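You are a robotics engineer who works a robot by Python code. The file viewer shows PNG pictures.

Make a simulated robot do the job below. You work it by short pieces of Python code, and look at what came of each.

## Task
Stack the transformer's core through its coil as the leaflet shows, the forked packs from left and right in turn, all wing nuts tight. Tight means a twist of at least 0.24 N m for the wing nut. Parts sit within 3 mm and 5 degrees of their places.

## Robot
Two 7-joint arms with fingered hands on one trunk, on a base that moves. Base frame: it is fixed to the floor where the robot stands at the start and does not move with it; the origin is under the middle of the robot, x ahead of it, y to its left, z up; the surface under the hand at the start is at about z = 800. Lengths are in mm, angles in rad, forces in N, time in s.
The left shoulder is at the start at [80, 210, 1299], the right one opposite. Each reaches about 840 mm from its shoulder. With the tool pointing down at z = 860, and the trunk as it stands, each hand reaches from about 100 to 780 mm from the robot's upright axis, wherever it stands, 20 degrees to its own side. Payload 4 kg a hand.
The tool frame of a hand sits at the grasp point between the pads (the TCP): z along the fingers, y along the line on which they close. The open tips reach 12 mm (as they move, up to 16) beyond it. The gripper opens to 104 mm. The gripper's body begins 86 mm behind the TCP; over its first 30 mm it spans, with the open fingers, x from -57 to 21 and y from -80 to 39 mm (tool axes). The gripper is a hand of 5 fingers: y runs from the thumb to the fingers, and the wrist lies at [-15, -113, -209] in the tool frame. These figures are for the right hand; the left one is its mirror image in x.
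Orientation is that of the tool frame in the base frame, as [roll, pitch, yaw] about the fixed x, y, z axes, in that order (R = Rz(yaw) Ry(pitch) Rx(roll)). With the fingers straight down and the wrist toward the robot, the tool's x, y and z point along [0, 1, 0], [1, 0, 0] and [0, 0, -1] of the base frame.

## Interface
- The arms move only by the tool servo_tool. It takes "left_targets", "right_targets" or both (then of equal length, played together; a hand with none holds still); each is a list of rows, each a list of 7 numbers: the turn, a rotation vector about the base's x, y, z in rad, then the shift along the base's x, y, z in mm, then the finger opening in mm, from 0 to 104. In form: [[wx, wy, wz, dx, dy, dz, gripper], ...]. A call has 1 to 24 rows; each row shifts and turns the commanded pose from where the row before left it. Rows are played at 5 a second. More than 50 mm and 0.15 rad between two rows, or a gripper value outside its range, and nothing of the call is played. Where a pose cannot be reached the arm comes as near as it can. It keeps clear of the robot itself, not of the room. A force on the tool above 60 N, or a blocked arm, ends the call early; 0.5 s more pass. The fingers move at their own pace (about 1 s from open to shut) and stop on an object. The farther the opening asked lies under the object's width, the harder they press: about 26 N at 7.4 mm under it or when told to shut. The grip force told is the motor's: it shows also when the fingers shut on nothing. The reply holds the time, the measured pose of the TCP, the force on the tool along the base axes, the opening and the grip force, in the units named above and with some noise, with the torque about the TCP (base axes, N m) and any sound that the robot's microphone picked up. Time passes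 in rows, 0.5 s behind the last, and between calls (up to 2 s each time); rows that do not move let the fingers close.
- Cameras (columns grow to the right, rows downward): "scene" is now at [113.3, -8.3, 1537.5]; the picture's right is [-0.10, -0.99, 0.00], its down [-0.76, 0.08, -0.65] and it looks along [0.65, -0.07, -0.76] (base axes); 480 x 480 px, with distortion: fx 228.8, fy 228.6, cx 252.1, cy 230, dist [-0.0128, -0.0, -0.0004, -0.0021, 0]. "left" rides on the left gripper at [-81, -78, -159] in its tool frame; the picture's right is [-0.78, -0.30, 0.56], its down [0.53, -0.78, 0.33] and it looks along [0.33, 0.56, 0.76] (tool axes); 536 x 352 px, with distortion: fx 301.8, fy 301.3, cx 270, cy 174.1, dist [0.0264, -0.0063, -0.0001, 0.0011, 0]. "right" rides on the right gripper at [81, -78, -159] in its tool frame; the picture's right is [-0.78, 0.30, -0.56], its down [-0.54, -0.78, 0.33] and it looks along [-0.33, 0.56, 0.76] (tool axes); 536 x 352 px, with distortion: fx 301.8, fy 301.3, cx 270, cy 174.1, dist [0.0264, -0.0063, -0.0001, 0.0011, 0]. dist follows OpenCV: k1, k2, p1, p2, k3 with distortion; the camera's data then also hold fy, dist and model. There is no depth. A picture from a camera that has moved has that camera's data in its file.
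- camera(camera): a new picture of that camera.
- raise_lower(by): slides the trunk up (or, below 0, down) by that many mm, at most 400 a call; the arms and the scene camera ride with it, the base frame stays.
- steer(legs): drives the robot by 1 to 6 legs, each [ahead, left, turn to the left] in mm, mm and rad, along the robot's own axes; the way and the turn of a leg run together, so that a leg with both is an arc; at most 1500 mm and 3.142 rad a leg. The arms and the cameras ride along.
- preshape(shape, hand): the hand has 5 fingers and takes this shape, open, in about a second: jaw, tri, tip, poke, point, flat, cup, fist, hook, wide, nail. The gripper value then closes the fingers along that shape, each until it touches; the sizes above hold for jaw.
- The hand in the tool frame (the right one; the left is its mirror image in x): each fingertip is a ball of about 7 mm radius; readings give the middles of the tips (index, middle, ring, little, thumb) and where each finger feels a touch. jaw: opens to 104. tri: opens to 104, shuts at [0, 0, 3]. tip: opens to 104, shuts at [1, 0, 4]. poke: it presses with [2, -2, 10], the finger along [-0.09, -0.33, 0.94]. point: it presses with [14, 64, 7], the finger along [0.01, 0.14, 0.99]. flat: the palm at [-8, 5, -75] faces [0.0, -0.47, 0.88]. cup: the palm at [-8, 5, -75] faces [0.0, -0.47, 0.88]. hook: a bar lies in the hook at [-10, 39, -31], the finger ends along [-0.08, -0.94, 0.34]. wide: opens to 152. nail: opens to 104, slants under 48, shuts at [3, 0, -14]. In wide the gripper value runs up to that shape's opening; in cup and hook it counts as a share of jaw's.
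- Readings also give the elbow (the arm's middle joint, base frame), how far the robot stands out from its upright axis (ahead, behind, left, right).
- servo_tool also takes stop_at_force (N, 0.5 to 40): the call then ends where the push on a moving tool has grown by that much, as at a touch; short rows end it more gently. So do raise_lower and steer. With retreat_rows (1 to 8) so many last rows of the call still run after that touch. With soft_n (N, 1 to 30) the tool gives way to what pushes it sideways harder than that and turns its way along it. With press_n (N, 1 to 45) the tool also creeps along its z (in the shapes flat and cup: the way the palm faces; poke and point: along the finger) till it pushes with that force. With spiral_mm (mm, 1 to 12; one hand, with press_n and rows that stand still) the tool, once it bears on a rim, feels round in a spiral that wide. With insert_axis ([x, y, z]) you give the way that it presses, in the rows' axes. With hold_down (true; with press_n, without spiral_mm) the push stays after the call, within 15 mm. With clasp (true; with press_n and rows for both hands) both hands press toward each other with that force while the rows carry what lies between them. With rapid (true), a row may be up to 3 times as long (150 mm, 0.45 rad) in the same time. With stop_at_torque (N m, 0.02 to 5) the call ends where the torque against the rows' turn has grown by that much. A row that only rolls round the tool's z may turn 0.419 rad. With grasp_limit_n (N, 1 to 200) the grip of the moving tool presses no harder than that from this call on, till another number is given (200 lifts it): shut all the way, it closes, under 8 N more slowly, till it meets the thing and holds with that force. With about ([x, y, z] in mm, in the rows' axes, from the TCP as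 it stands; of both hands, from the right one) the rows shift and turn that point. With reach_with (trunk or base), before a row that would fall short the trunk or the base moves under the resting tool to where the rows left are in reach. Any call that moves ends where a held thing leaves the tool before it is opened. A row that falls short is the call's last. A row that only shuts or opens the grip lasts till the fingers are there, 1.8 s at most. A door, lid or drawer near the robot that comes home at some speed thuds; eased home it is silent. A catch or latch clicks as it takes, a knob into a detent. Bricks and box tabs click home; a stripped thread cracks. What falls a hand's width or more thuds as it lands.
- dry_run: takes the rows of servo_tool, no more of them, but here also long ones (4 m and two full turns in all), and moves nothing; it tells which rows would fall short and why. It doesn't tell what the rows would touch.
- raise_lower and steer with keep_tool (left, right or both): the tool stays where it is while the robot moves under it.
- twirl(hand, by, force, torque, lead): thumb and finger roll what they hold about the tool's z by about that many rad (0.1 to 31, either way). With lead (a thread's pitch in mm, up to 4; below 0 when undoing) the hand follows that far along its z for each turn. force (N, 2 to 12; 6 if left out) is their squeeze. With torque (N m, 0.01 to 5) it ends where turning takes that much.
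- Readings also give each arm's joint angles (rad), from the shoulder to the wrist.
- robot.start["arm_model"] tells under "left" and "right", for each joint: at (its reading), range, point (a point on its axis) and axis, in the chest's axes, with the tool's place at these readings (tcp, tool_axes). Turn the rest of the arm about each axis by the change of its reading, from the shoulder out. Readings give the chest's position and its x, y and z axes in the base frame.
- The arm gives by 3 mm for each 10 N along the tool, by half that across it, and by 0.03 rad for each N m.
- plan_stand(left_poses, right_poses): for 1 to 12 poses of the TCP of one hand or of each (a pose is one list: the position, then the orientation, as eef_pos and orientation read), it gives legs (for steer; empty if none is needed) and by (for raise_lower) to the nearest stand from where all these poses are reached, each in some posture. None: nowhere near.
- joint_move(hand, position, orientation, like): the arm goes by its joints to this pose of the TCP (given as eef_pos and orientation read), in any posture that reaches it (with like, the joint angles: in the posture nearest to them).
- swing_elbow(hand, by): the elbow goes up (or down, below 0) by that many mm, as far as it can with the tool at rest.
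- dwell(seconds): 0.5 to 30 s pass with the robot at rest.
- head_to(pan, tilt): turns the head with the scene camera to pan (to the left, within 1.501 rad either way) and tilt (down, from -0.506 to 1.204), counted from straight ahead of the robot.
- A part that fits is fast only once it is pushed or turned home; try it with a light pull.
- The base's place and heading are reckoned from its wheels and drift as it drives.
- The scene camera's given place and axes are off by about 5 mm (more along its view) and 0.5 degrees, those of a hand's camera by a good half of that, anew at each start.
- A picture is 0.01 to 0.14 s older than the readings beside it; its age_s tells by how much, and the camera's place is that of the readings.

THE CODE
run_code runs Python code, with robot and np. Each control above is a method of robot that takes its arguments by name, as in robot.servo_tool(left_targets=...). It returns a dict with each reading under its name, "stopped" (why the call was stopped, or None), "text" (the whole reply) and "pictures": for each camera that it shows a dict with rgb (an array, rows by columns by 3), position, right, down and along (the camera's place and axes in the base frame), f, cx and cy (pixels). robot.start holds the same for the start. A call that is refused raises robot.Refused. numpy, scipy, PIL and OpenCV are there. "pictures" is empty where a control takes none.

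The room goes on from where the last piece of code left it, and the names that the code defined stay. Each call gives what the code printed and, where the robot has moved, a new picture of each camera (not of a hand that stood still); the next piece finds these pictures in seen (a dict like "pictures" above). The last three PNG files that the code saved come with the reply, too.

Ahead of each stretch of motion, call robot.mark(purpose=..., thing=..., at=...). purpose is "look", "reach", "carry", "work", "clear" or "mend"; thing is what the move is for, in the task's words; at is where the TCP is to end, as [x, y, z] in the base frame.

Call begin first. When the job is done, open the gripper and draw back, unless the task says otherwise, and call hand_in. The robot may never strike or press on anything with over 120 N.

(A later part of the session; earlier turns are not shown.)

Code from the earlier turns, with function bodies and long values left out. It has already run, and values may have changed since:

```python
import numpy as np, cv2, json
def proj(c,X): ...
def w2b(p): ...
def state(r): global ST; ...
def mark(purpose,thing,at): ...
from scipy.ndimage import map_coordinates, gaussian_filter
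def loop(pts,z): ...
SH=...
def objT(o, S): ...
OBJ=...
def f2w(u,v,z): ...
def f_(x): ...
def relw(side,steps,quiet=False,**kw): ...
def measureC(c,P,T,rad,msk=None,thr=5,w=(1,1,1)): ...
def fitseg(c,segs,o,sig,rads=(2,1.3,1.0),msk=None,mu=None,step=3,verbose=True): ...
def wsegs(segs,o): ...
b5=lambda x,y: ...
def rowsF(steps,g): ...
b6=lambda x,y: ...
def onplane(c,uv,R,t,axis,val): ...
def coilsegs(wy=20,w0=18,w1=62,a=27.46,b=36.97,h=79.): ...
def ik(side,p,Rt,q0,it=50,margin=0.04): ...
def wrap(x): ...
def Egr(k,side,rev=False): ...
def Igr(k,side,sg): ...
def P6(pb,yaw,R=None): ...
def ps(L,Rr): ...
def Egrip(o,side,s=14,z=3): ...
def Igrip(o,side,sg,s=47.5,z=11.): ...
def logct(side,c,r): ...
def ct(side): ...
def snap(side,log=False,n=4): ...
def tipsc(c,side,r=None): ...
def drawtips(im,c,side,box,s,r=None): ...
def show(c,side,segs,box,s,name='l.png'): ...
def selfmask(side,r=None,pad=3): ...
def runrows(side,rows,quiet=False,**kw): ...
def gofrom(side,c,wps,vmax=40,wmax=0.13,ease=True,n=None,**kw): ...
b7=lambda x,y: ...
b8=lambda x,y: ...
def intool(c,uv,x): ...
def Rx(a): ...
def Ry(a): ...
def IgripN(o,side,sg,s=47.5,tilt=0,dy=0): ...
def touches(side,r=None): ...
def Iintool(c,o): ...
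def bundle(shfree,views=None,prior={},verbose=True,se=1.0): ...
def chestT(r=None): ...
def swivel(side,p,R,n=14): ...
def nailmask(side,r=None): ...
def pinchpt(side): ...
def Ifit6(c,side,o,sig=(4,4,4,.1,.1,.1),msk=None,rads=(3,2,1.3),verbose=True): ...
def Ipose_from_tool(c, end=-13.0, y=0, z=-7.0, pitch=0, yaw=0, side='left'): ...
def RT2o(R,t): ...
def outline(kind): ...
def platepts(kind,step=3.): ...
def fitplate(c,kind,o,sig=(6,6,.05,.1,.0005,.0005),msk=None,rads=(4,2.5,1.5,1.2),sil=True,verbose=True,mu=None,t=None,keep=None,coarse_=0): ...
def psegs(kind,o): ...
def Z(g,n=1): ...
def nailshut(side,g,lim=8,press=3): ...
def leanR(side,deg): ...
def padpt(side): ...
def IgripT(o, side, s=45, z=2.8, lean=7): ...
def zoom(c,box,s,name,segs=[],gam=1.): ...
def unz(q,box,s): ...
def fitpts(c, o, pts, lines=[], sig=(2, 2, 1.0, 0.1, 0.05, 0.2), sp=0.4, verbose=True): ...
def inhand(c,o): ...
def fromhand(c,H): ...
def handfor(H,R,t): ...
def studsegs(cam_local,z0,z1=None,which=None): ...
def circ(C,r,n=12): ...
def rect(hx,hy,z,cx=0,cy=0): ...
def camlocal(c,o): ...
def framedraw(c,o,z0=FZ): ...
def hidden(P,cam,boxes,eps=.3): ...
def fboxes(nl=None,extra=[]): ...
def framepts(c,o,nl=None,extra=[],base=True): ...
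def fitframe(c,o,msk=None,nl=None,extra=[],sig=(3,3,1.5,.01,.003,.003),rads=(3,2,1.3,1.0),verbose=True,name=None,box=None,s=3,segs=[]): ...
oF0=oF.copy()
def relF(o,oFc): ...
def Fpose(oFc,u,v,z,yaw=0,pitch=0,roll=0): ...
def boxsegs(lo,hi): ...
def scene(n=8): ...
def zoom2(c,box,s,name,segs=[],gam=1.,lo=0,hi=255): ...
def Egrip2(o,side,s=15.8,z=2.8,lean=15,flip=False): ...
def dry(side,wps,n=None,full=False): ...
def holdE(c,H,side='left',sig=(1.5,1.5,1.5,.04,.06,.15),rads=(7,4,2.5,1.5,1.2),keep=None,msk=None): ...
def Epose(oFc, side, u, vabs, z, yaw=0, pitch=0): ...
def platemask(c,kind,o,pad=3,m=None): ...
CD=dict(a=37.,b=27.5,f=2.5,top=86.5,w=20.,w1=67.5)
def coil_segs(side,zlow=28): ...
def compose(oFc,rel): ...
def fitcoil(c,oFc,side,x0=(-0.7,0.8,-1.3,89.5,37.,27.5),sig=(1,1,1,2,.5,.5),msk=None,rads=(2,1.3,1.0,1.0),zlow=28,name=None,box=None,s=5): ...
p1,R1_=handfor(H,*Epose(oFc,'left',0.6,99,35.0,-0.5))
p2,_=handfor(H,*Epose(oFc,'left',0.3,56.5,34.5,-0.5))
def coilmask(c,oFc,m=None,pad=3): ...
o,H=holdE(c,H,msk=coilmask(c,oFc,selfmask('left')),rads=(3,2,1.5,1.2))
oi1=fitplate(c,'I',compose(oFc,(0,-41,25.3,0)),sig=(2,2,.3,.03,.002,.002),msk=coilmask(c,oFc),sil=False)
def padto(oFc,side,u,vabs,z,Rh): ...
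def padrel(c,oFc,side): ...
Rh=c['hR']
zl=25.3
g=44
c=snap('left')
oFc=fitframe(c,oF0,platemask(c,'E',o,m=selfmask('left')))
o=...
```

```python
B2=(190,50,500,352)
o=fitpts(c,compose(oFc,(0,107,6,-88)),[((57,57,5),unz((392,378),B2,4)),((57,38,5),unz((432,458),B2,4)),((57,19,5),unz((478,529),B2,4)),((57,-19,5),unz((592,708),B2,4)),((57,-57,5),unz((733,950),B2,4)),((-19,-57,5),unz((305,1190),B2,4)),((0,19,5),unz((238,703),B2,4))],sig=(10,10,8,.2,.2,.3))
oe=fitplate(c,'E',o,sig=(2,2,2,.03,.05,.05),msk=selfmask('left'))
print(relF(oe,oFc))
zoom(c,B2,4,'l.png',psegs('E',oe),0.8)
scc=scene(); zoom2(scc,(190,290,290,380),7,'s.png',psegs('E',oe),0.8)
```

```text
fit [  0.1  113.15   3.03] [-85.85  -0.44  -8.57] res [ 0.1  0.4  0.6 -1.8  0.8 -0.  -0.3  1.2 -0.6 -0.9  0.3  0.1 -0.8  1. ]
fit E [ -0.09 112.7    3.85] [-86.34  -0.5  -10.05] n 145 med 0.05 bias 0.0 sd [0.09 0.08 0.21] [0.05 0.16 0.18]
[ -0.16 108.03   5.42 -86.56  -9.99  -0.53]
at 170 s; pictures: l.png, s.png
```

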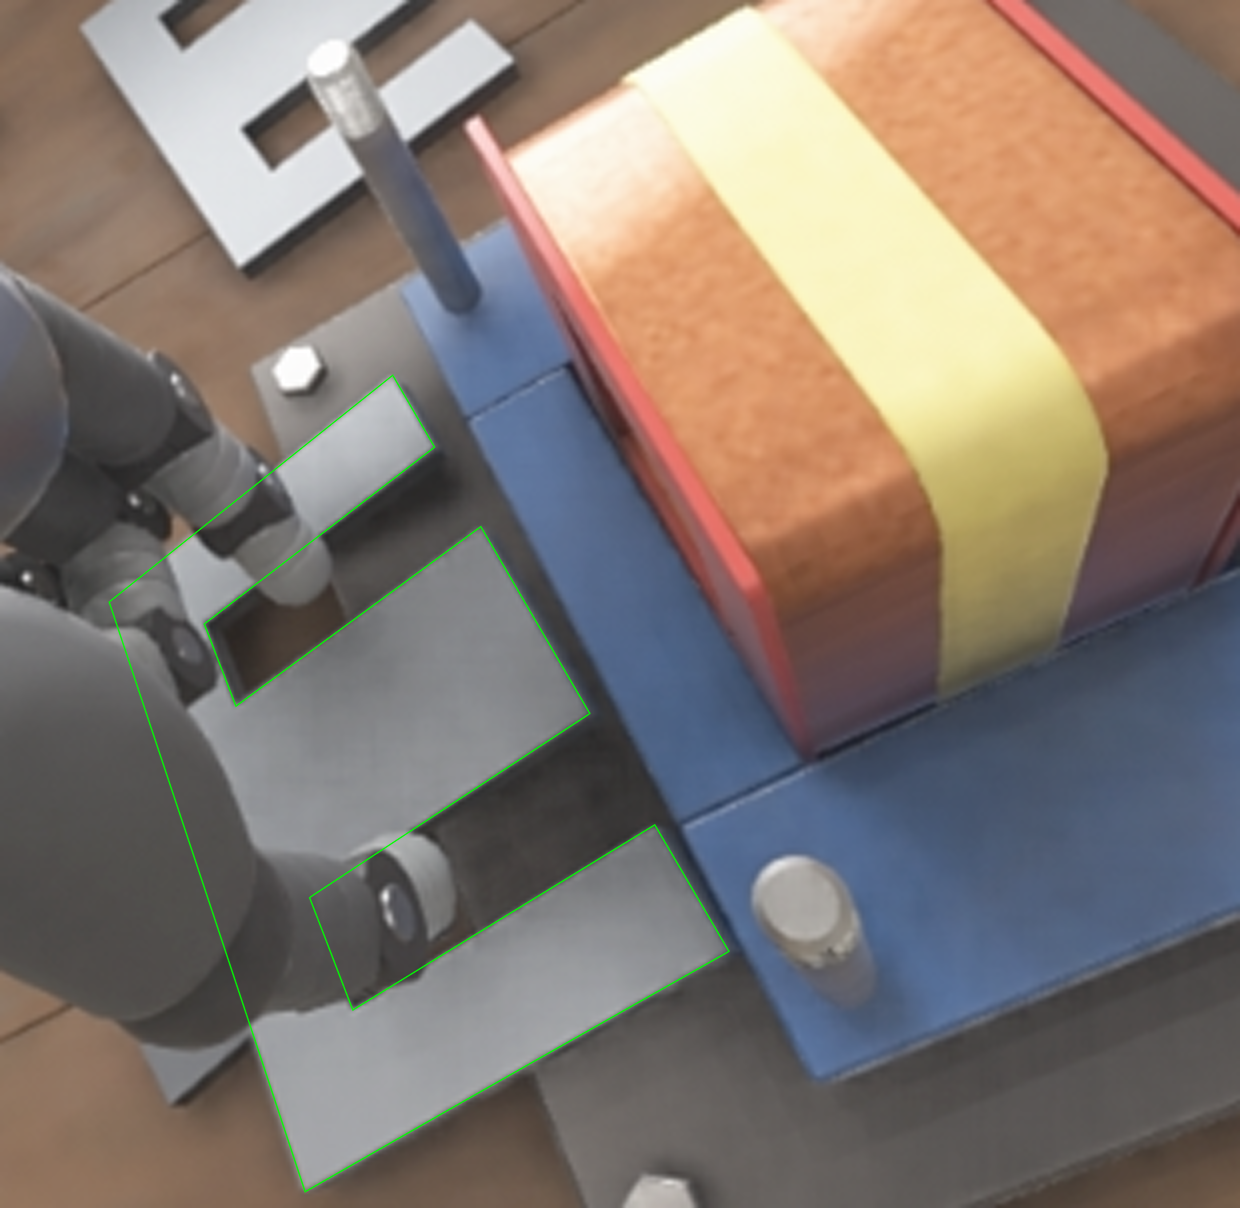

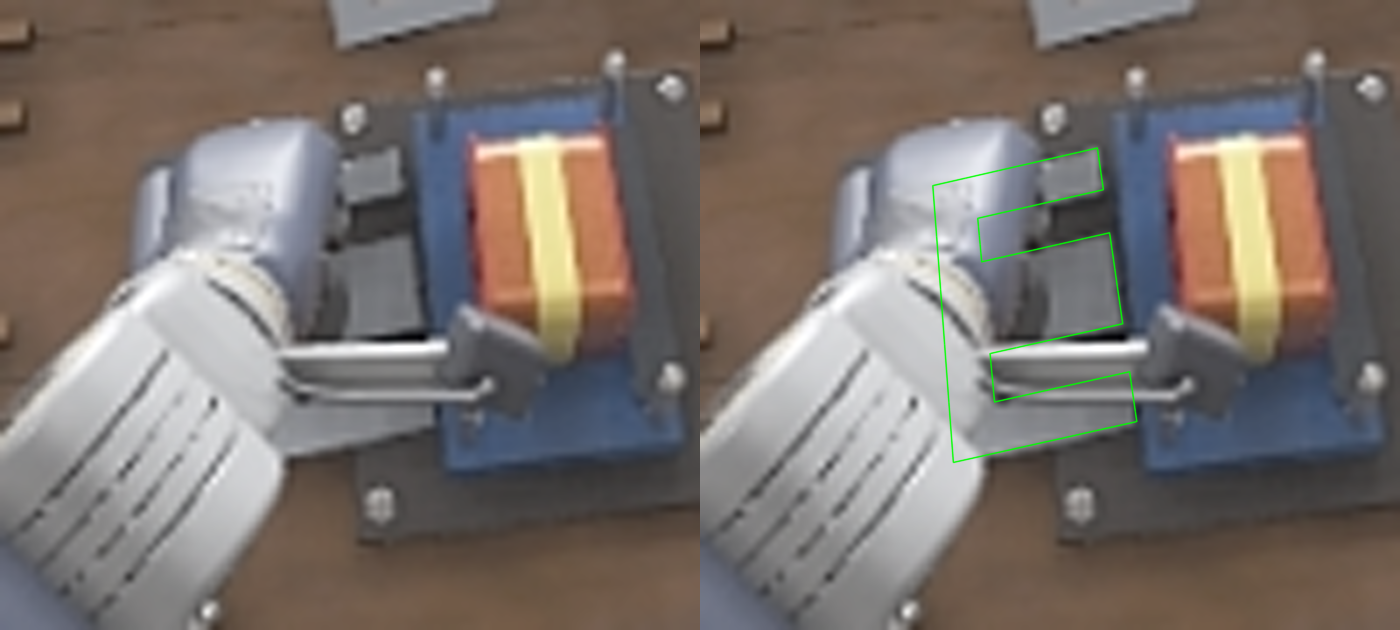

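```python
R,t=objT(oe,SH)
def prof(c,A,B_,dirv,ss,n=12):
    out=[]
    for s in ss:
        q=proj(c,np.linspace(A,B_,n)+dirv*s)
        out.append([map_coordinates(c['rgb'][...,k].astype(float),[q[:,1],q[:,0]],order=3).mean() for k in range(3)])
    return np.array(out)
ss=np.arange(-3,10.1,0.5)
dn=-R[:,2]
for A,B_ in [((1.5,38,5),(6,38,5)),((0,21,5),(0,33,5)),((45,38,5),(55,38,5)),((25,-19,5),(50,-19,5))]:
    P=prof(c,R@np.array(A)+t,R@np.array(B_)+t,dn,ss); print(A,B_); print(np.round(P[:,0]).astype(int)); print(np.round(P[:,0]-P[:,2]).astype(int))
print(ss)
# E1 lying flat
o1=fitplate(c,'E',OBJ['E1'][1],sig=(3,3,2,.03,.001,.001),coarse_=4)
R1e,t1=objT(o1,SH)
for A,B_ in [((0,-57,5),(50,-57,5)),((25,-19,5),(50,-19,5)),((5,38,5),(30,38,5))]:
    P=prof(c,R1e@np.array(A)+t1,R1e@np.array(B_)+t1,np.array([0,0,-1.]),ss); print(A,B_); print(np.round(P[:,0]).astype(int)); print(np.round(P[:,0]-P[:,2]).astype(int))
```

```text
(1.5, 38, 5) (6, 38, 5)
[146 145 142 136 123 104  81  59  43  35  33  33  35  36  36  35  34  32  31  29  28  28  28  29  29  29  30]
[-7 -7 -6 -6 -5 -4 -3 -1  0  1  1  1  2  2  3  3  4  4  5  5  5  6  6  6  6  6  6]
(0, 21, 5) (0, 33, 5)
[73 81 90 98 99 92 80 65 54 48 47 48 50 52 54 54 54 53 52 52 54 55 58 60 62 64 66]
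[-2 -2 -2 -2 -2 -2 -2 -2 -1 -1  0  0  0  1  1  2  2  3  3  4  4  4  5  5  5  5  4]
(45, 38, 5) (55, 38, 5)
[145 144 144 143 134 117  93  69  51  40  34  32  32  32  32  32  31  30  29  28  28  28  29  29  29  30  30]
[-7 -7 -6 -6 -6 -5 -4 -4 -3 -3 -2 -2 -2 -1 -1 -1 -1  0  0  0  1  1  1  2  2  2  2]
(25, -19, 5) (50, -19, 5)
[124 125 124 120 111  99  83  67  54  45  40  37  37  37  38  39  39  38  38  38  38  38  38  38  38  38  38]
[-5 -5 -5 -4 -4 -3 -3 -2 -1 -1  0  0  0  0  0  1  1  1  2  2  2  2  2  2  3  3  3]
[-3.  -2.5 -2.  -1.5 -1.  -0.5  0.   0.5  1.   1.5  2.   2.5  3.   3.5  4.   4.5  5.   5.5  6.   6.5  7.   7.5  8.   8.5  9.   9.5 10. ]
Traceback (most recent call last):
  File "code125", line 15, in <module>
    o1=fitplate(c,'E',OBJ['E1'][1],sig=(3,3,2,.03,.001,.001),coarse_=4)
  File "code82", line 16, in fitplate
    if coarse_: o=coarse(c,feat(c,kind),kind,o,msk,coarse_,yaws=(-3,-1.5,0,1.5,3),st=1.)
                  ~~~~~~^^^^^^^^^^^^^^^^^^^^^^^^^^^^^^^^^^^^^^^^^^^^^^^^^^^^^^^^^^^^^^^^
  File "code14", line 11, in coarse
    ok=(x==uv[...,0])&(yv==uv[...,1])&(msk[np.round(yv).astype(int),np.round(x).astype(int)]==0)
                                       ~~~^^^^^^^^^^^^^^^^^^^^^^^^^^^^^^^^^^^^^^^^^^^^^^^^^^
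TypeError: 'NoneType' object is not subscriptable
at 170 s; pictures: none, as the robot has not moved
```

```python
M0=np.zeros((352,536),np.uint8)
o1=fitplate(c,'E',OBJ['E1'][1],sig=(3,3,2,.03,.001,.001),coarse_=4,msk=selfmask('left'))
R1e,t1=objT(o1,SH)
for A,B_ in [((-10,-57,5),(50,-57,5)),((25,-19,5),(50,-19,5)),((5,38,5),(30,38,5))]:
    P=prof(c,R1e@np.array(A)+t1,R1e@np.array(B_)+t1,np.array([0,0,-1.]),ss); print(A,B_); print(np.round(P[:,0]).astype(int)); print(np.round(P[:,0]-P[:,2]).astype(int))
segs=psegs('E',o1)+wsegs(loop(outline('E'),-1),o1)
zoom2(c,(225,40,325,125),7,'l.png',segs,0.7)
```

```text
fit E [178.43  72.84  -0.37] [-81.85  -0.01  -0.01] n 213 med 0.04 bias 0.04 sd [0.31 0.05 0.24] [0.06 0.05 0.05]
(-10, -57, 5) (50, -57, 5)
[192 192 195 195 187 162 125  87  60  48  46  48  50  50  50  51  55  61  68  76  83  87  90  92  94  96  98]
[-5 -5 -5 -5 -4 -3 -2 -1  0  1  2  3  3  4  6  8 10 12 14 16 18 20 21 22 23 24 24]
(25, -19, 5) (50, -19, 5)
[220 221 224 225 218 199 170 141 121 113 112 111 107 100  93  89  89  94 102 110 116 121 125 127 129 130 130]
[-5 -5 -5 -4 -3 -3 -2 -1  0  1  2  3  4  5  7  9 11 13 15 17 18 20 21 22 22 23 23]
(5, 38, 5) (30, 38, 5)
[165 167 170 172 167 149 117  81  56  45  44  46  47  46  45  46  51  61  71  79  85  88  90  92  93  94  94]
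[-8 -7 -7 -6 -6 -5 -4 -3 -2  0  0  1  2  4  5  8 11 15 18 22 25 27 29 30 31 32 32]
at 170 s; pictures: l.png
```

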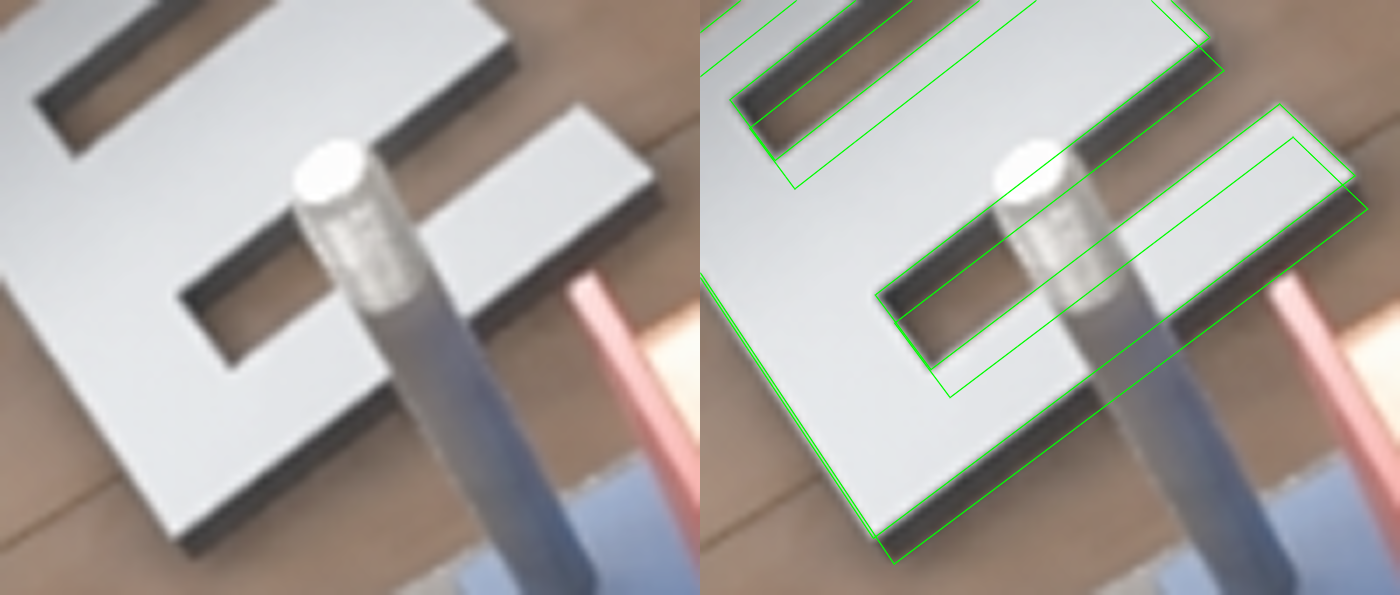

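```python
SH['t']=6.
oe=fitplate(c,'E',oe-np.array([0,0,1,0,0,0]),sig=(2,2,2,.03,.05,.05),msk=selfmask('left'))
pg,Rg=Egrip2(oe,'left',s=15.0,lean=3,z=2.8)
print(w2b(pg),w2b(c['hp']))
mark('mend','forked pack',pg)
r=gofrom('left',c,[(pg+[0,0,13],Rg,40),(pg+[0,0,9],Rg,40),(pg-[0,0,0.5],Rg,40)],vmax=4,stop_at_force=3)
touches('left')
c=snap('left')
oe=fitplate(c,'E',oe,sig=(2,2,1,.05,.05,.05),msk=selfmask('left'))
H=inhand(c,oe); print('pinch in E',H[0].T@(padpt('left')-H[1]))
print(ST['left_fingertips'])
show(c,'left',psegs('E',oe),(190,110,420,352),4.3)
```

```text
fit E [ -0.09 112.52   2.87] [-86.34  -0.51 -10.06] n 145 med 0.06 bias 0.0 sd [0.1  0.09 0.21] [0.05 0.16 0.18]
[  0.74 100.52 811.32] [  1.44  94.01 828.91]
left p [721.5 -45.1 811.3] bench [  0.4  101.09 811.3 ] yaw 3.94 zaxis [-0.02 -0.22 -0.97] F [-0.3, 0.1, 1.2] M [-0.01, 0.04, -0.01] w 41.5 gf 0.1
t 171.8 stopped: None ['left_touch: [-, -, -, -, [1.7, -30.1, 9.7]]', "left joints allow a turn about the tool's z of: [4.538, -1.745]", 'stops so far: 1']
  touch 4 [1.7, -30.1, 9.7] bench [-29.61  98.52 801.51]
fit E [ -1.21 112.56   3.95] [-86.14  -0.49 -10.07] n 141 med 0.05 bias -0.02 sd [0.08 0.07 0.18] [0.05 0.14 0.18]
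pinch in E [14.88  0.63  3.14]
[[0.4, 27.2, 4.2], [7.8, -3.3, -47.2], [25.1, -6.9, -55.3], [35.9, -7.7, -62.4], [-0.1, -27.5, 3.0]]
at 172 s; pictures: scene, left, l.png
```

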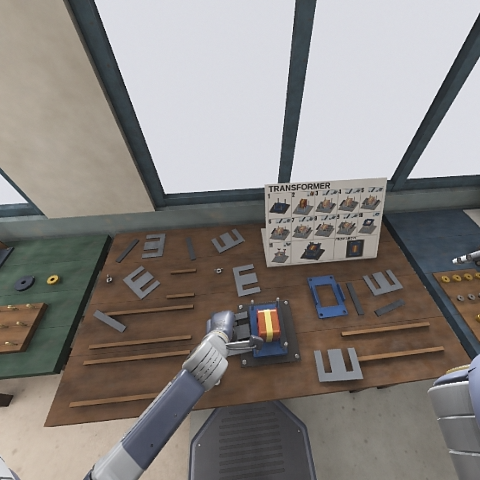

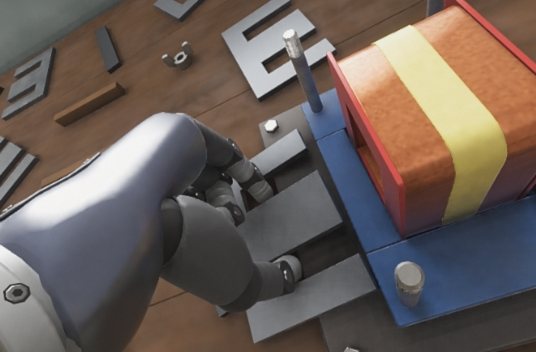

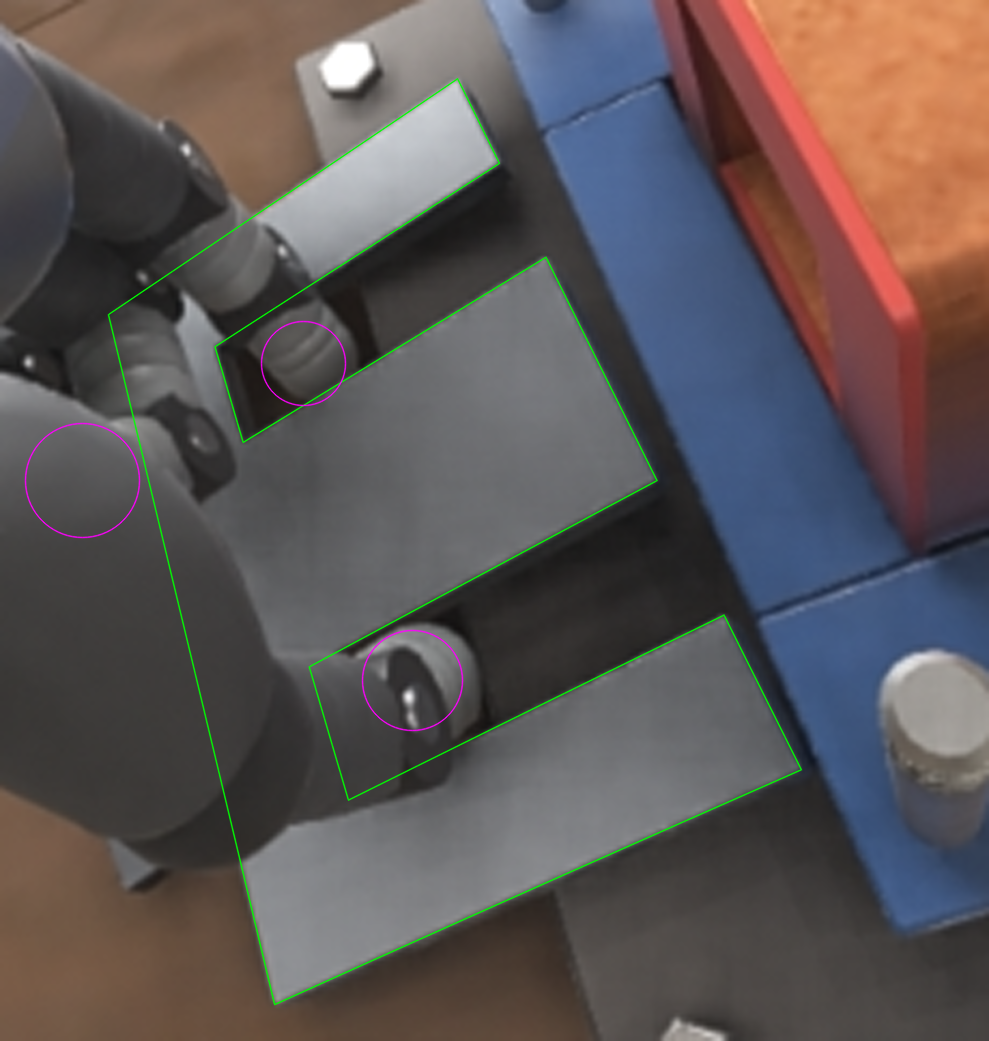

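```python
r=relw('left',[(0,0,-0.8),(0,0,0,0,0,0,0)],grasp_limit_n=11,quiet=True)
r=runrows('left',Z(0,1)); print(r['left_fingertips'])
r=relw('left',[(0,0.5,3),(0,0.5,4)]); print(r['left_fingertips'])
c=snap('left'); o,H=holdE(c,H)
show(c,'left',psegs('E',o),(190,110,420,352),4.3)
```

```text
left p [721.2 -44.9 811.4] bench [  0.07 101.25 811.4 ] yaw 3.8 zaxis [-0.02 -0.22 -0.97] F [-0.4, 0.5, 2.7] M [0.01, 0.11, -0.04] w 33.1 gf 10.8
t 174.0 stopped: None ['left_mean force: [-0.59, 0.87, 2.99]', 'left_touch: [[0.0, 19.4, 3.8], -, -, -, [1.1, -20.9, 5.5]]', 'right_mean force: [0.35, 0.03, -0.05]', "left joints allow a turn about the tool's z of: [1.571, -3.491]", 'stops so far: 1']
[[-0.6, 22.7, 4.2], [8.0, -2.2, -58.2], [25.2, -6.3, -64.7], [35.6, -7.5, -70.0], [-0.6, -25.5, 3.7]]
left p [723.3 -43.8 817.3] bench [  1.98 102.65 817.3 ] yaw 3.94 zaxis [-0.02 -0.22 -0.97] F [0.3, 0.4, -2.8] M [0.0, -0.04, -0.02] w 32.7 gf 11.5
t 174.9 stopped: None ['left_touch: [[0.0, 19.4, 3.5], -, -, -, [0.1, -18.9, 2.9]]', "left joints allow a turn about the tool's z of: [4.712, -1.745]", 'stops so far: 1']
[[-0.8, 23.8, 4.0], [8.0, -2.4, -58.6], [24.5, -3.7, -65.5], [37.1, -6.2, -71.1], [-0.3, -24.0, 2.9]]
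fit E [  0.17 113.95   7.47] [-85.9   -0.76  -7.42] n 141 med 0.05 bias -0.02 sd [0.09 0.07 0.18] [0.05 0.15 0.2 ]
pinch in E [14.82 -0.17  3.93] lean 5.5
at 175 s; pictures: scene, left, l.png
```

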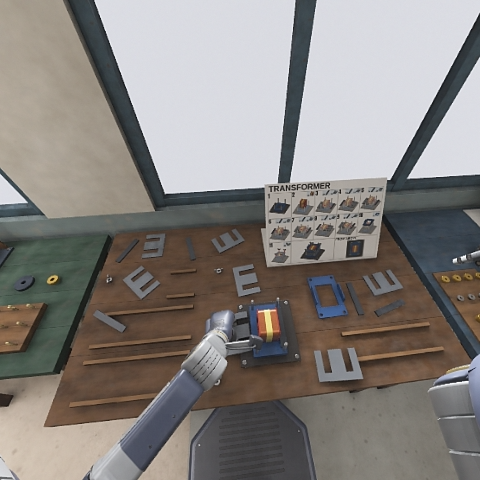

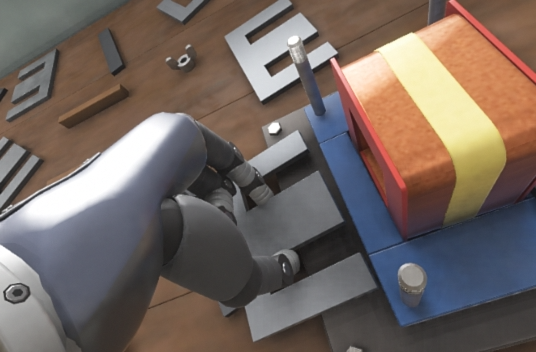

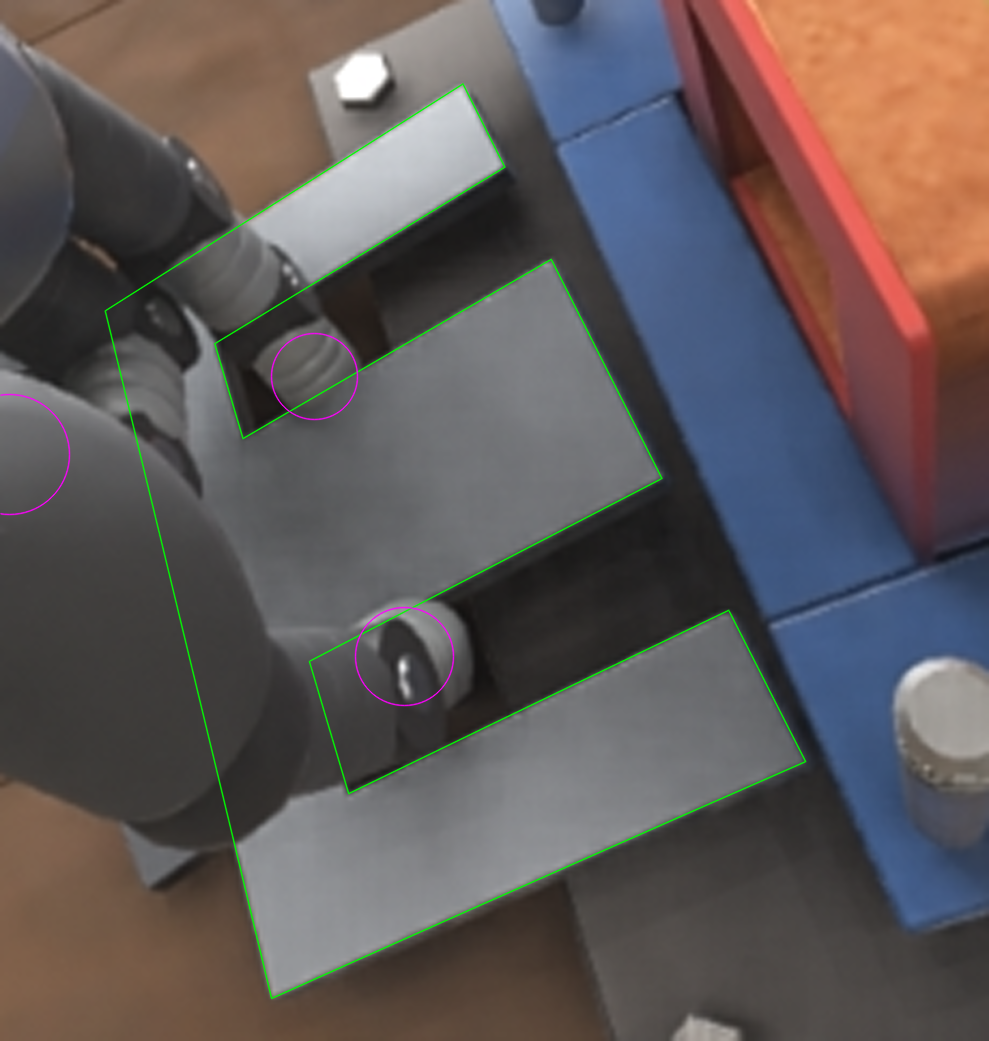

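```python
mark('carry','forked pack',f2w(0,41,838))
zl=25.3
oFc=fitframe(c,oF0,platemask(c,'E',o,m=selfmask('left')))
p1,R1_=handfor(H,*Epose(oFc,'left',0.5,113,zl+8.5,-0.5))
r=gofrom('left',c,[(p1,R1_,0)],vmax=12,wmax=0.06)
c=snap('left'); o,H=holdE(c,H)
oFc=fitframe(c,oF0,platemask(c,'E',o,m=selfmask('left'))); print(relF(o,oFc))
zp=(H[0].T@(padpt('left')-H[1]))[2]
zi=zl+(9.2-zp)+2.0
p1,R1_=handfor(H,*Epose(oFc,'left',0.6,99,zi+0.5,-0.5))
p2,_=handfor(H,*Epose(oFc,'left',0.3,53,zi,-0.5))
r=gofrom('left',c,[(p1,R1_,0),(p2,R1_,0)],vmax=5,stop_at_force=3)
c=snap('left'); o=fromhand(c,H)
oFc=fitframe(c,oF0,platemask(c,'E',o,m=selfmask('left')))
o,H=holdE(c,H,msk=coilmask(c,oFc,selfmask('left')),rads=(3,2,1.5,1.2))
print(relF(o,oFc),padrel(c,oFc,'left'))
zoom(c,(190,80,470,352),4,'l.png',psegs('E',o),0.8)
```

```text
frame [ 0.56  4.78 -1.14] [ 0.12 -0.31  0.13] n 173 / 373 med 0.23 sd [0.06 0.07 0.25] [0.04 0.07 0.1 ]
left p [722.9 -39.6 842. ] bench [  0.96 106.74 842.  ] yaw -0.73 zaxis [-0.01 -0.1  -0.99] F [-0.1, 0.5, -3.0] M [0.01, -0.03, 0.01] w 32.6 gf 11.3
t 176.0 stopped: None ['left_touch: [[0.4, 19.2, 4.1], -, -, -, [-0.2, -19.1, 3.0]]', "left joints allow a turn about the tool's z of: [2.443, -1.396]", 'stops so far: 1']
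fit E [  0.69 120.16  34.18] [-90.42  -0.04  -0.09] n 138 med 0.07 bias -0.01 sd [0.09 0.08 0.18] [0.05 0.15 0.21]
pinch in E [14.8  -0.23  4.05] lean 5.5
frame [ 0.27  6.08 -1.92] [ 0.37 -0.1   0.08] n 201 / 410 med 0.21 sd [0.05 0.05 0.19] [0.03 0.06 0.1 ]
[  1.11 114.01  36.3  -90.8    0.01   0.04]
left p [715.2 -87.1 836.3] bench [  0.44  58.62 836.3 ] yaw -0.46 zaxis [-0.01 -0.1  -0.99] F [1.3, 0.9, -2.7] M [0.04, 0.01, 0.04] w 34.0 gf 10.8
t 179.0 stopped: stopped in row 12 (left hand): the force on the tool changed by as much as was asked; the commanded pose now lies on the row's line, as far along as the tool got ['left_touch: [[0.1, 20.2, 5.2], -, -, -, [1.0, -19.5, 3.0]]', "left joints allow a turn about the tool's z of: [4.363, -1.396]", 'stops so far: 1', "stopped in row 12 (left hand): the force on the tool changed by as much as was asked; the commanded pose now lies on the row's line, as far along as the tool got"]
frame [ 0.71  4.9  -1.91] [-0.09  0.11  0.19] n 168 / 404 med 0.23 sd [0.06 0.08 0.3 ] [0.05 0.08 0.08]
fit E [ 1.64 71.16 29.56] [-90.99   0.15   0.34] n 54 med 0.06 bias 0.03 sd [0.2  0.34 0.58] [0.11 0.3  0.66]
pinch in E [15.54 -0.38  4.24] lean 5.9
[  0.72  66.33  31.34 -90.9    0.24   0.34] [ 0.07 50.77 35.51]
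at 179 s; pictures: scene, left, l.png
```

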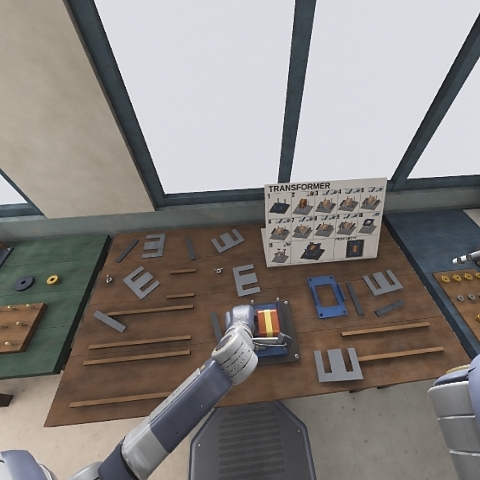

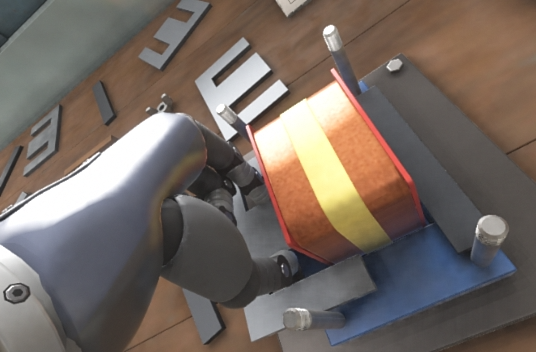

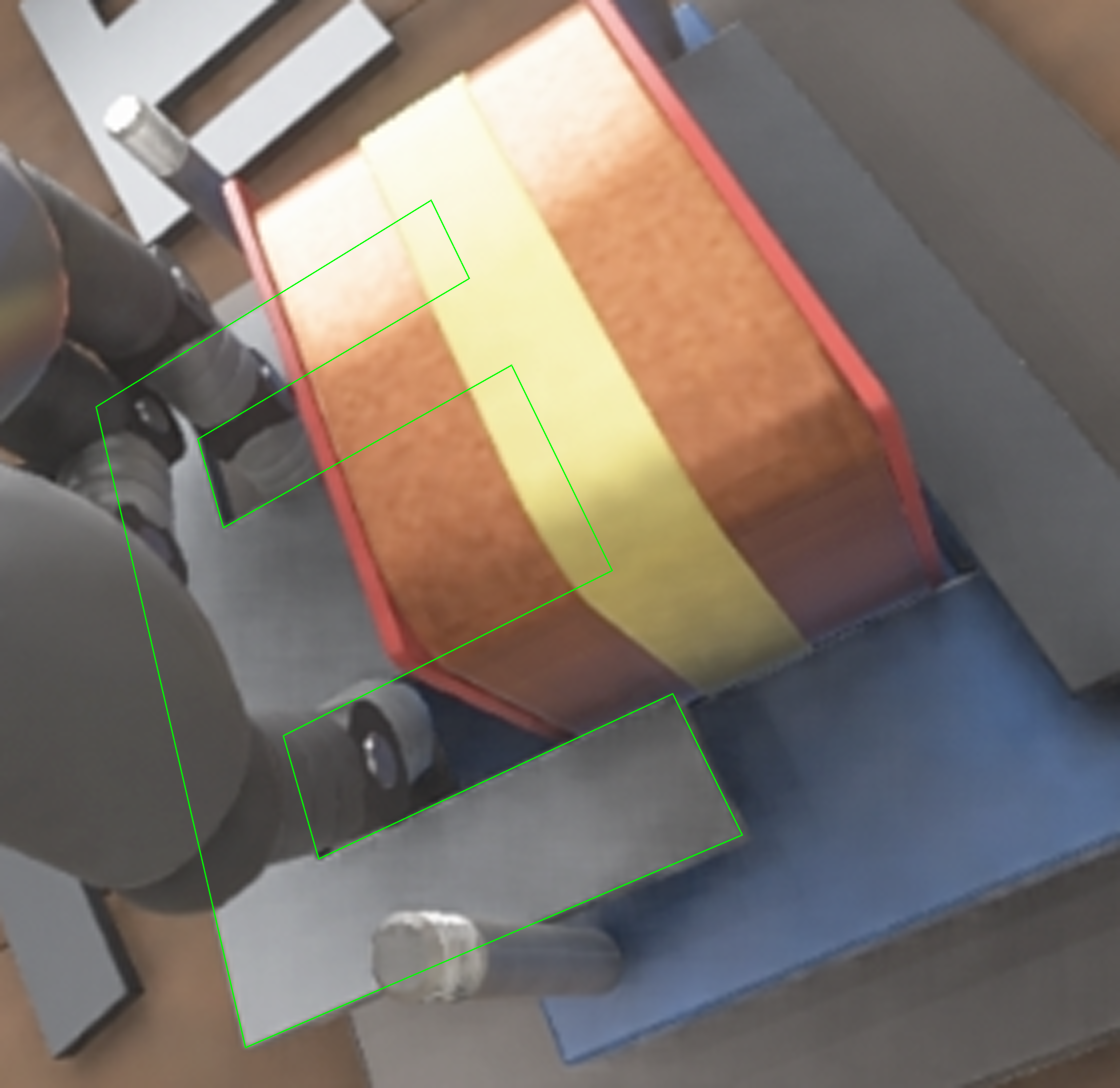

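```python
r=relw('left',[(-0.3,0,2.2),(0,-4,0),(0,-4,0),(0,-3.5,0)],stop_at_force=3)
c=snap('left'); o=fromhand(c,H)
oFc=fitframe(c,oF0,platemask(c,'E',o,m=selfmask('left')))
o,H=holdE(c,H,msk=coilmask(c,oFc,selfmask('left')),rads=(3,2,1.5,1.2))
rel=relF(o,oFc); pr=padrel(c,oFc,'left'); print(rel,pr)
if not r['stopped'] and rel[1]<58:
    r=relw('left',[(0,0,-(pr[2]-zl-9.8))],quiet=True)
    r=runrows('left',Z(39,3)); touches('left')
    c=snap('left')
    oFc=fitframe(c,oF0,platemask(c,'E',o,m=selfmask('left')))
    o=fitplate(c,'E',compose(oFc,(rel[0],rel[1],zl,rel[3])),sig=(2,2,3,.03,.05,.05),msk=coilmask(c,oFc,selfmask('left')),rads=(5,3,2,1.2))
    print(relF(o,oFc),padrel(c,oFc,'left'))
zoom(c,(190,80,470,352),4,'l.png',psegs('E',o),0.8)
```

```text
left p [713.9 -99.1 839.2] bench [  0.95  46.57 839.2 ] yaw -0.63 zaxis [-0.01 -0.1  -0.99] F [1.3, 1.1, -2.5] M [0.02, -0.01, 0.02] w 33.7 gf 10.6
t 180.2 stopped: None ['left_touch: [[0.1, 19.3, 3.4], -, -, -, [0.9, -19.2, 3.3]]', "left joints allow a turn about the tool's z of: [4.189, -2.793]", 'stops so far: 1']
frame [ 1.61  5.01 -2.31] [ 0.45 -0.16 -0.03] n 193 / 405 med 0.21 sd [0.05 0.07 0.22] [0.04 0.07 0.07]
fit E [ 0.78 60.49 31.89] [-90.38   0.21   1.96] n 47 med 0.05 bias 0.02 sd [0.2  0.44 0.78] [0.19 0.39 1.  ]
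pinch in E [15.36 -0.57  4.09] lean 7.7
[ -0.38  55.39  34.35 -90.83   2.11   0.18] [-1.18 39.9  37.87]
left p [ 712.9 -100.3  838.4] bench [  0.14  45.23 838.4 ] yaw -0.75 zaxis [-0.01 -0.1  -0.99] F [0.7, 0.0, 3.3] M [-0.01, 0.06, 0.02] w 41.5 gf 0.0
t 182.0 stopped: None ['left_mean force: [0.52, -0.14, 2.01]', 'left_touch: [-, -, -, -, [6.9, -27.4, 10.5]]', 'right_mean force: [0.05, -0.1, 0.12]', "left joints allow a turn about the tool's z of: [4.189, -2.793]", 'stops so far: 1']
  touch 4 [6.9, -27.4, 10.5] bench [-27.09  51.41 827.06]
frame [ 1.43  4.75 -2.64] [0.15 0.11 0.22] n 149 / 404 med 0.21 sd [0.07 0.08 0.34] [0.04 0.08 0.1 ]
fit E [ 2.53 59.77 23.65] [-91.21  -0.27   0.78] n 40 med 0.09 bias 0.08 sd [0.28 0.44 0.89] [0.14 0.29 1.01]
[  1.15  55.07  26.19 -91.36   0.67  -0.05] [-0.11 39.16 36.52]
at 182 s; pictures: scene, left, l.png
```

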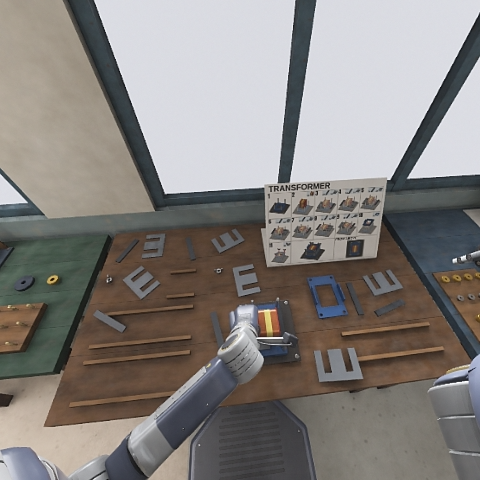

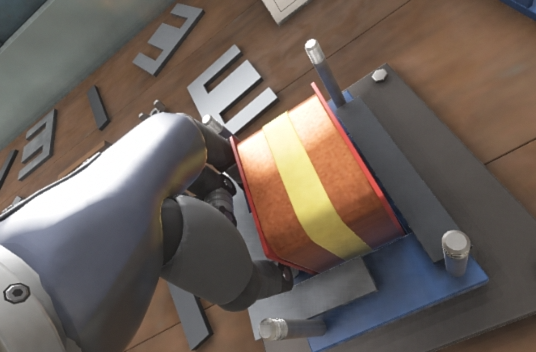

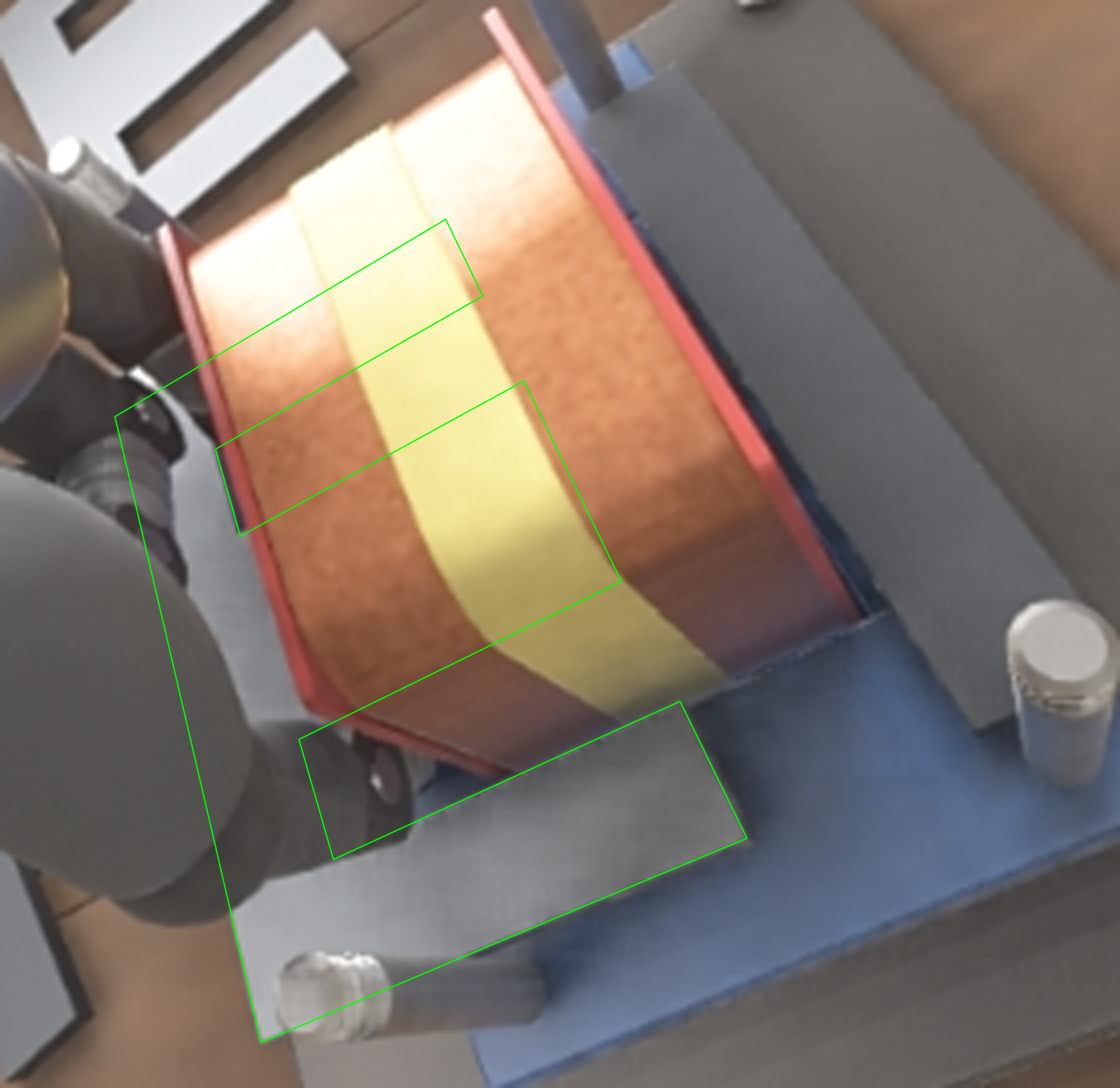

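```python
zl=26.2; Rh=c['hR']; g=39
mark('work','forked pack',padto(oFc,'left',0,53,zl+3,Rh))
r=relw('left',[(0,0,5),(0,0,9),(0,1,6),(0,8,2),(0,16,0),(0,15,-2),(0,8,-6),(0,1.5,-10),(0,0,-7),(0,0,-4)])
c=snap('left')
oFc=fitframe(c,oF0,platemask(c,'E',compose(oFc,(1,55,zl,-91.3)),m=selfmask('left')))
o=fitplate(c,'E',compose(oFc,(1,55,zl,-91.3)),sig=(2,2,1,.03,.02,.02),msk=coilmask(c,oFc,selfmask('left')),rads=(5,3,2,1.2))
print(relF(o,oFc),padrel(c,oFc,'left'))
zoom(c,(190,50,500,352),4,'l.png',psegs('E',o),0.8)
```

```text
left p [719.9 -50.6 829.7] bench [ -0.36  95.42 829.7 ] yaw -0.62 zaxis [-0.01 -0.1  -0.99] F [0.3, 0.2, -0.3] M [-0.01, 0.0, -0.04] w 38.6 gf 0.1
t 184.4 stopped: None ["left joints allow a turn about the tool's z of: [4.538, -1.396]", 'stops so far: 1']
frame [ 1.47  4.1  -3.13] [ 0.71 -0.02 -0.15] n 168 / 399 med 0.24 sd [0.06 0.05 0.14] [0.05 0.05 0.09]
fit E [ 2.36 59.48 23.6 ] [-91.4    0.16  -0.29] n 139 med 0.07 bias -0.06 sd [0.06 0.04 0.16] [0.05 0.11 0.41]
[  1.65  55.35  26.74 -92.11  -0.28   0.01] [ 0.81 89.09 28.31]
at 184 s; pictures: scene, left, l.png
```

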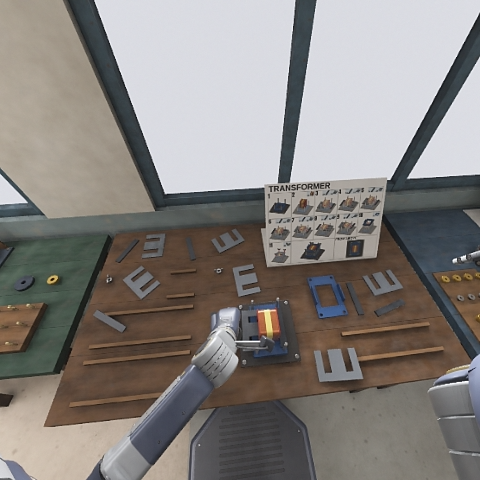

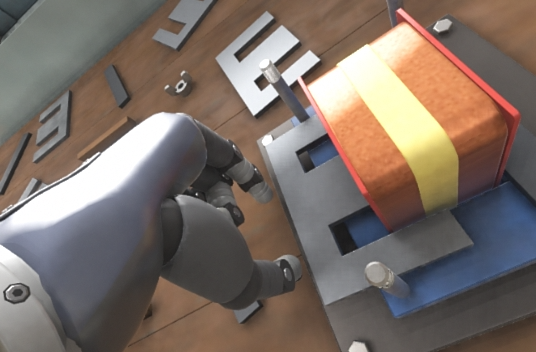

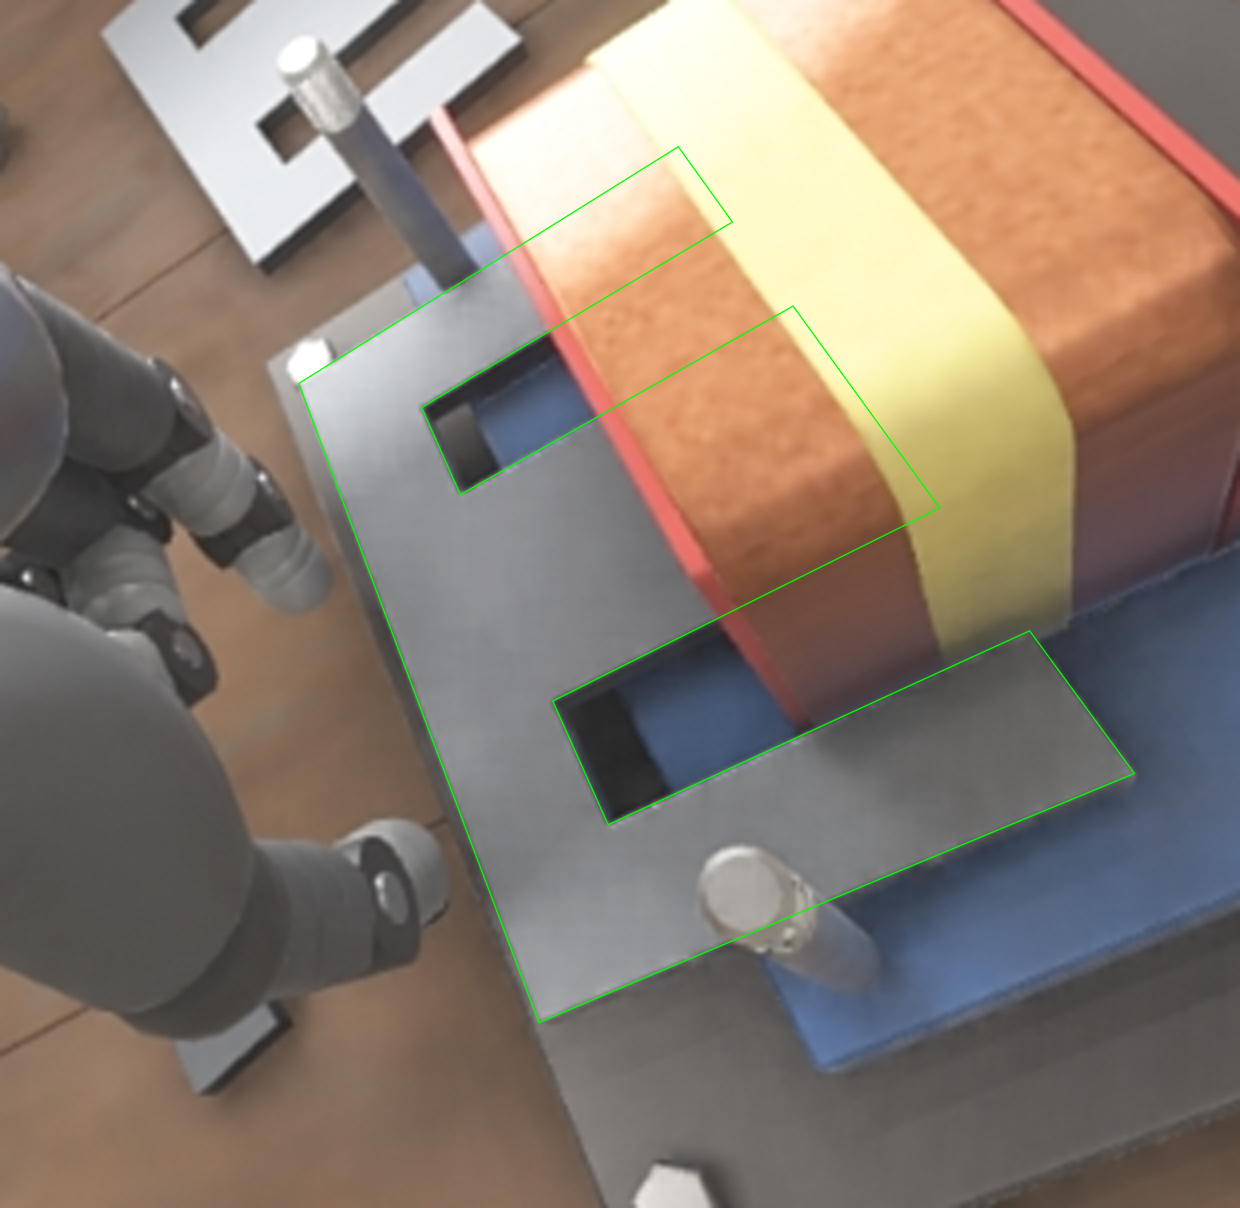

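```python
r=relw('left',[(-0.3,-5,1.6)]+[(0,-5,0)]*5+[(0,-3,0),(0,-2.5,0),(0,-2,0),(0,-1.5,0)],stop_at_force=6)
touches('left')
c=snap('left')
o=compose(oFc,(0.3,28.5,zl,-90.5))
oFc=fitframe(c,oF0,platemask(c,'E',o,m=selfmask('left')))
o=fitplate(c,'E',compose(oFc,(0.3,28.5,zl,-90.5)),sig=(2,3,1,.03,.01,.01),msk=coilmask(c,oFc,selfmask('left')),rads=(5,3,2,1.2))
print(relF(o,oFc),padrel(c,oFc,'left'))
zoom(c,(190,50,500,352),4,'l.png',psegs('E',o),0.8)
```

```text
left p [715.5 -86.7 831.3] bench [  0.68  59.07 831.3 ] yaw -0.57 zaxis [-0.01 -0.1  -0.99] F [0.5, 3.9, 0.1] M [0.02, -0.02, 0.04] w 39.1 gf 0.0
t 186.9 stopped: None ['left_touch: [[-3.5, 27.5, 5.2], -, -, -, [-5.6, -28.5, 2.0]]', "left joints allow a turn about the tool's z of: [4.363, -2.793]", 'stops so far: 1']
  touch 0 [-3.5, 27.5, 5.2] bench [ 28.18  54.8  826.7 ]
  touch 4 [-5.6, -28.5, 2.0] bench [-27.86  53.58 829.61]
frame [ 1.95  5.01 -2.62] [ 0.56 -0.05 -0.28] n 153 / 402 med 0.19 sd [0.05 0.05 0.14] [0.06 0.06 0.08]
fit E [ 3.35 33.26 24.02] [-90.33   0.19   0.  ] n 40 med 0.06 bias 0.03 sd [0.19 0.14 0.58] [0.14 0.51 0.57]
[  1.81  28.21  26.66 -90.88   0.05  -0.1 ] [ 0.37 52.69 29.77]
at 187 s; pictures: scene, left, l.png
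```

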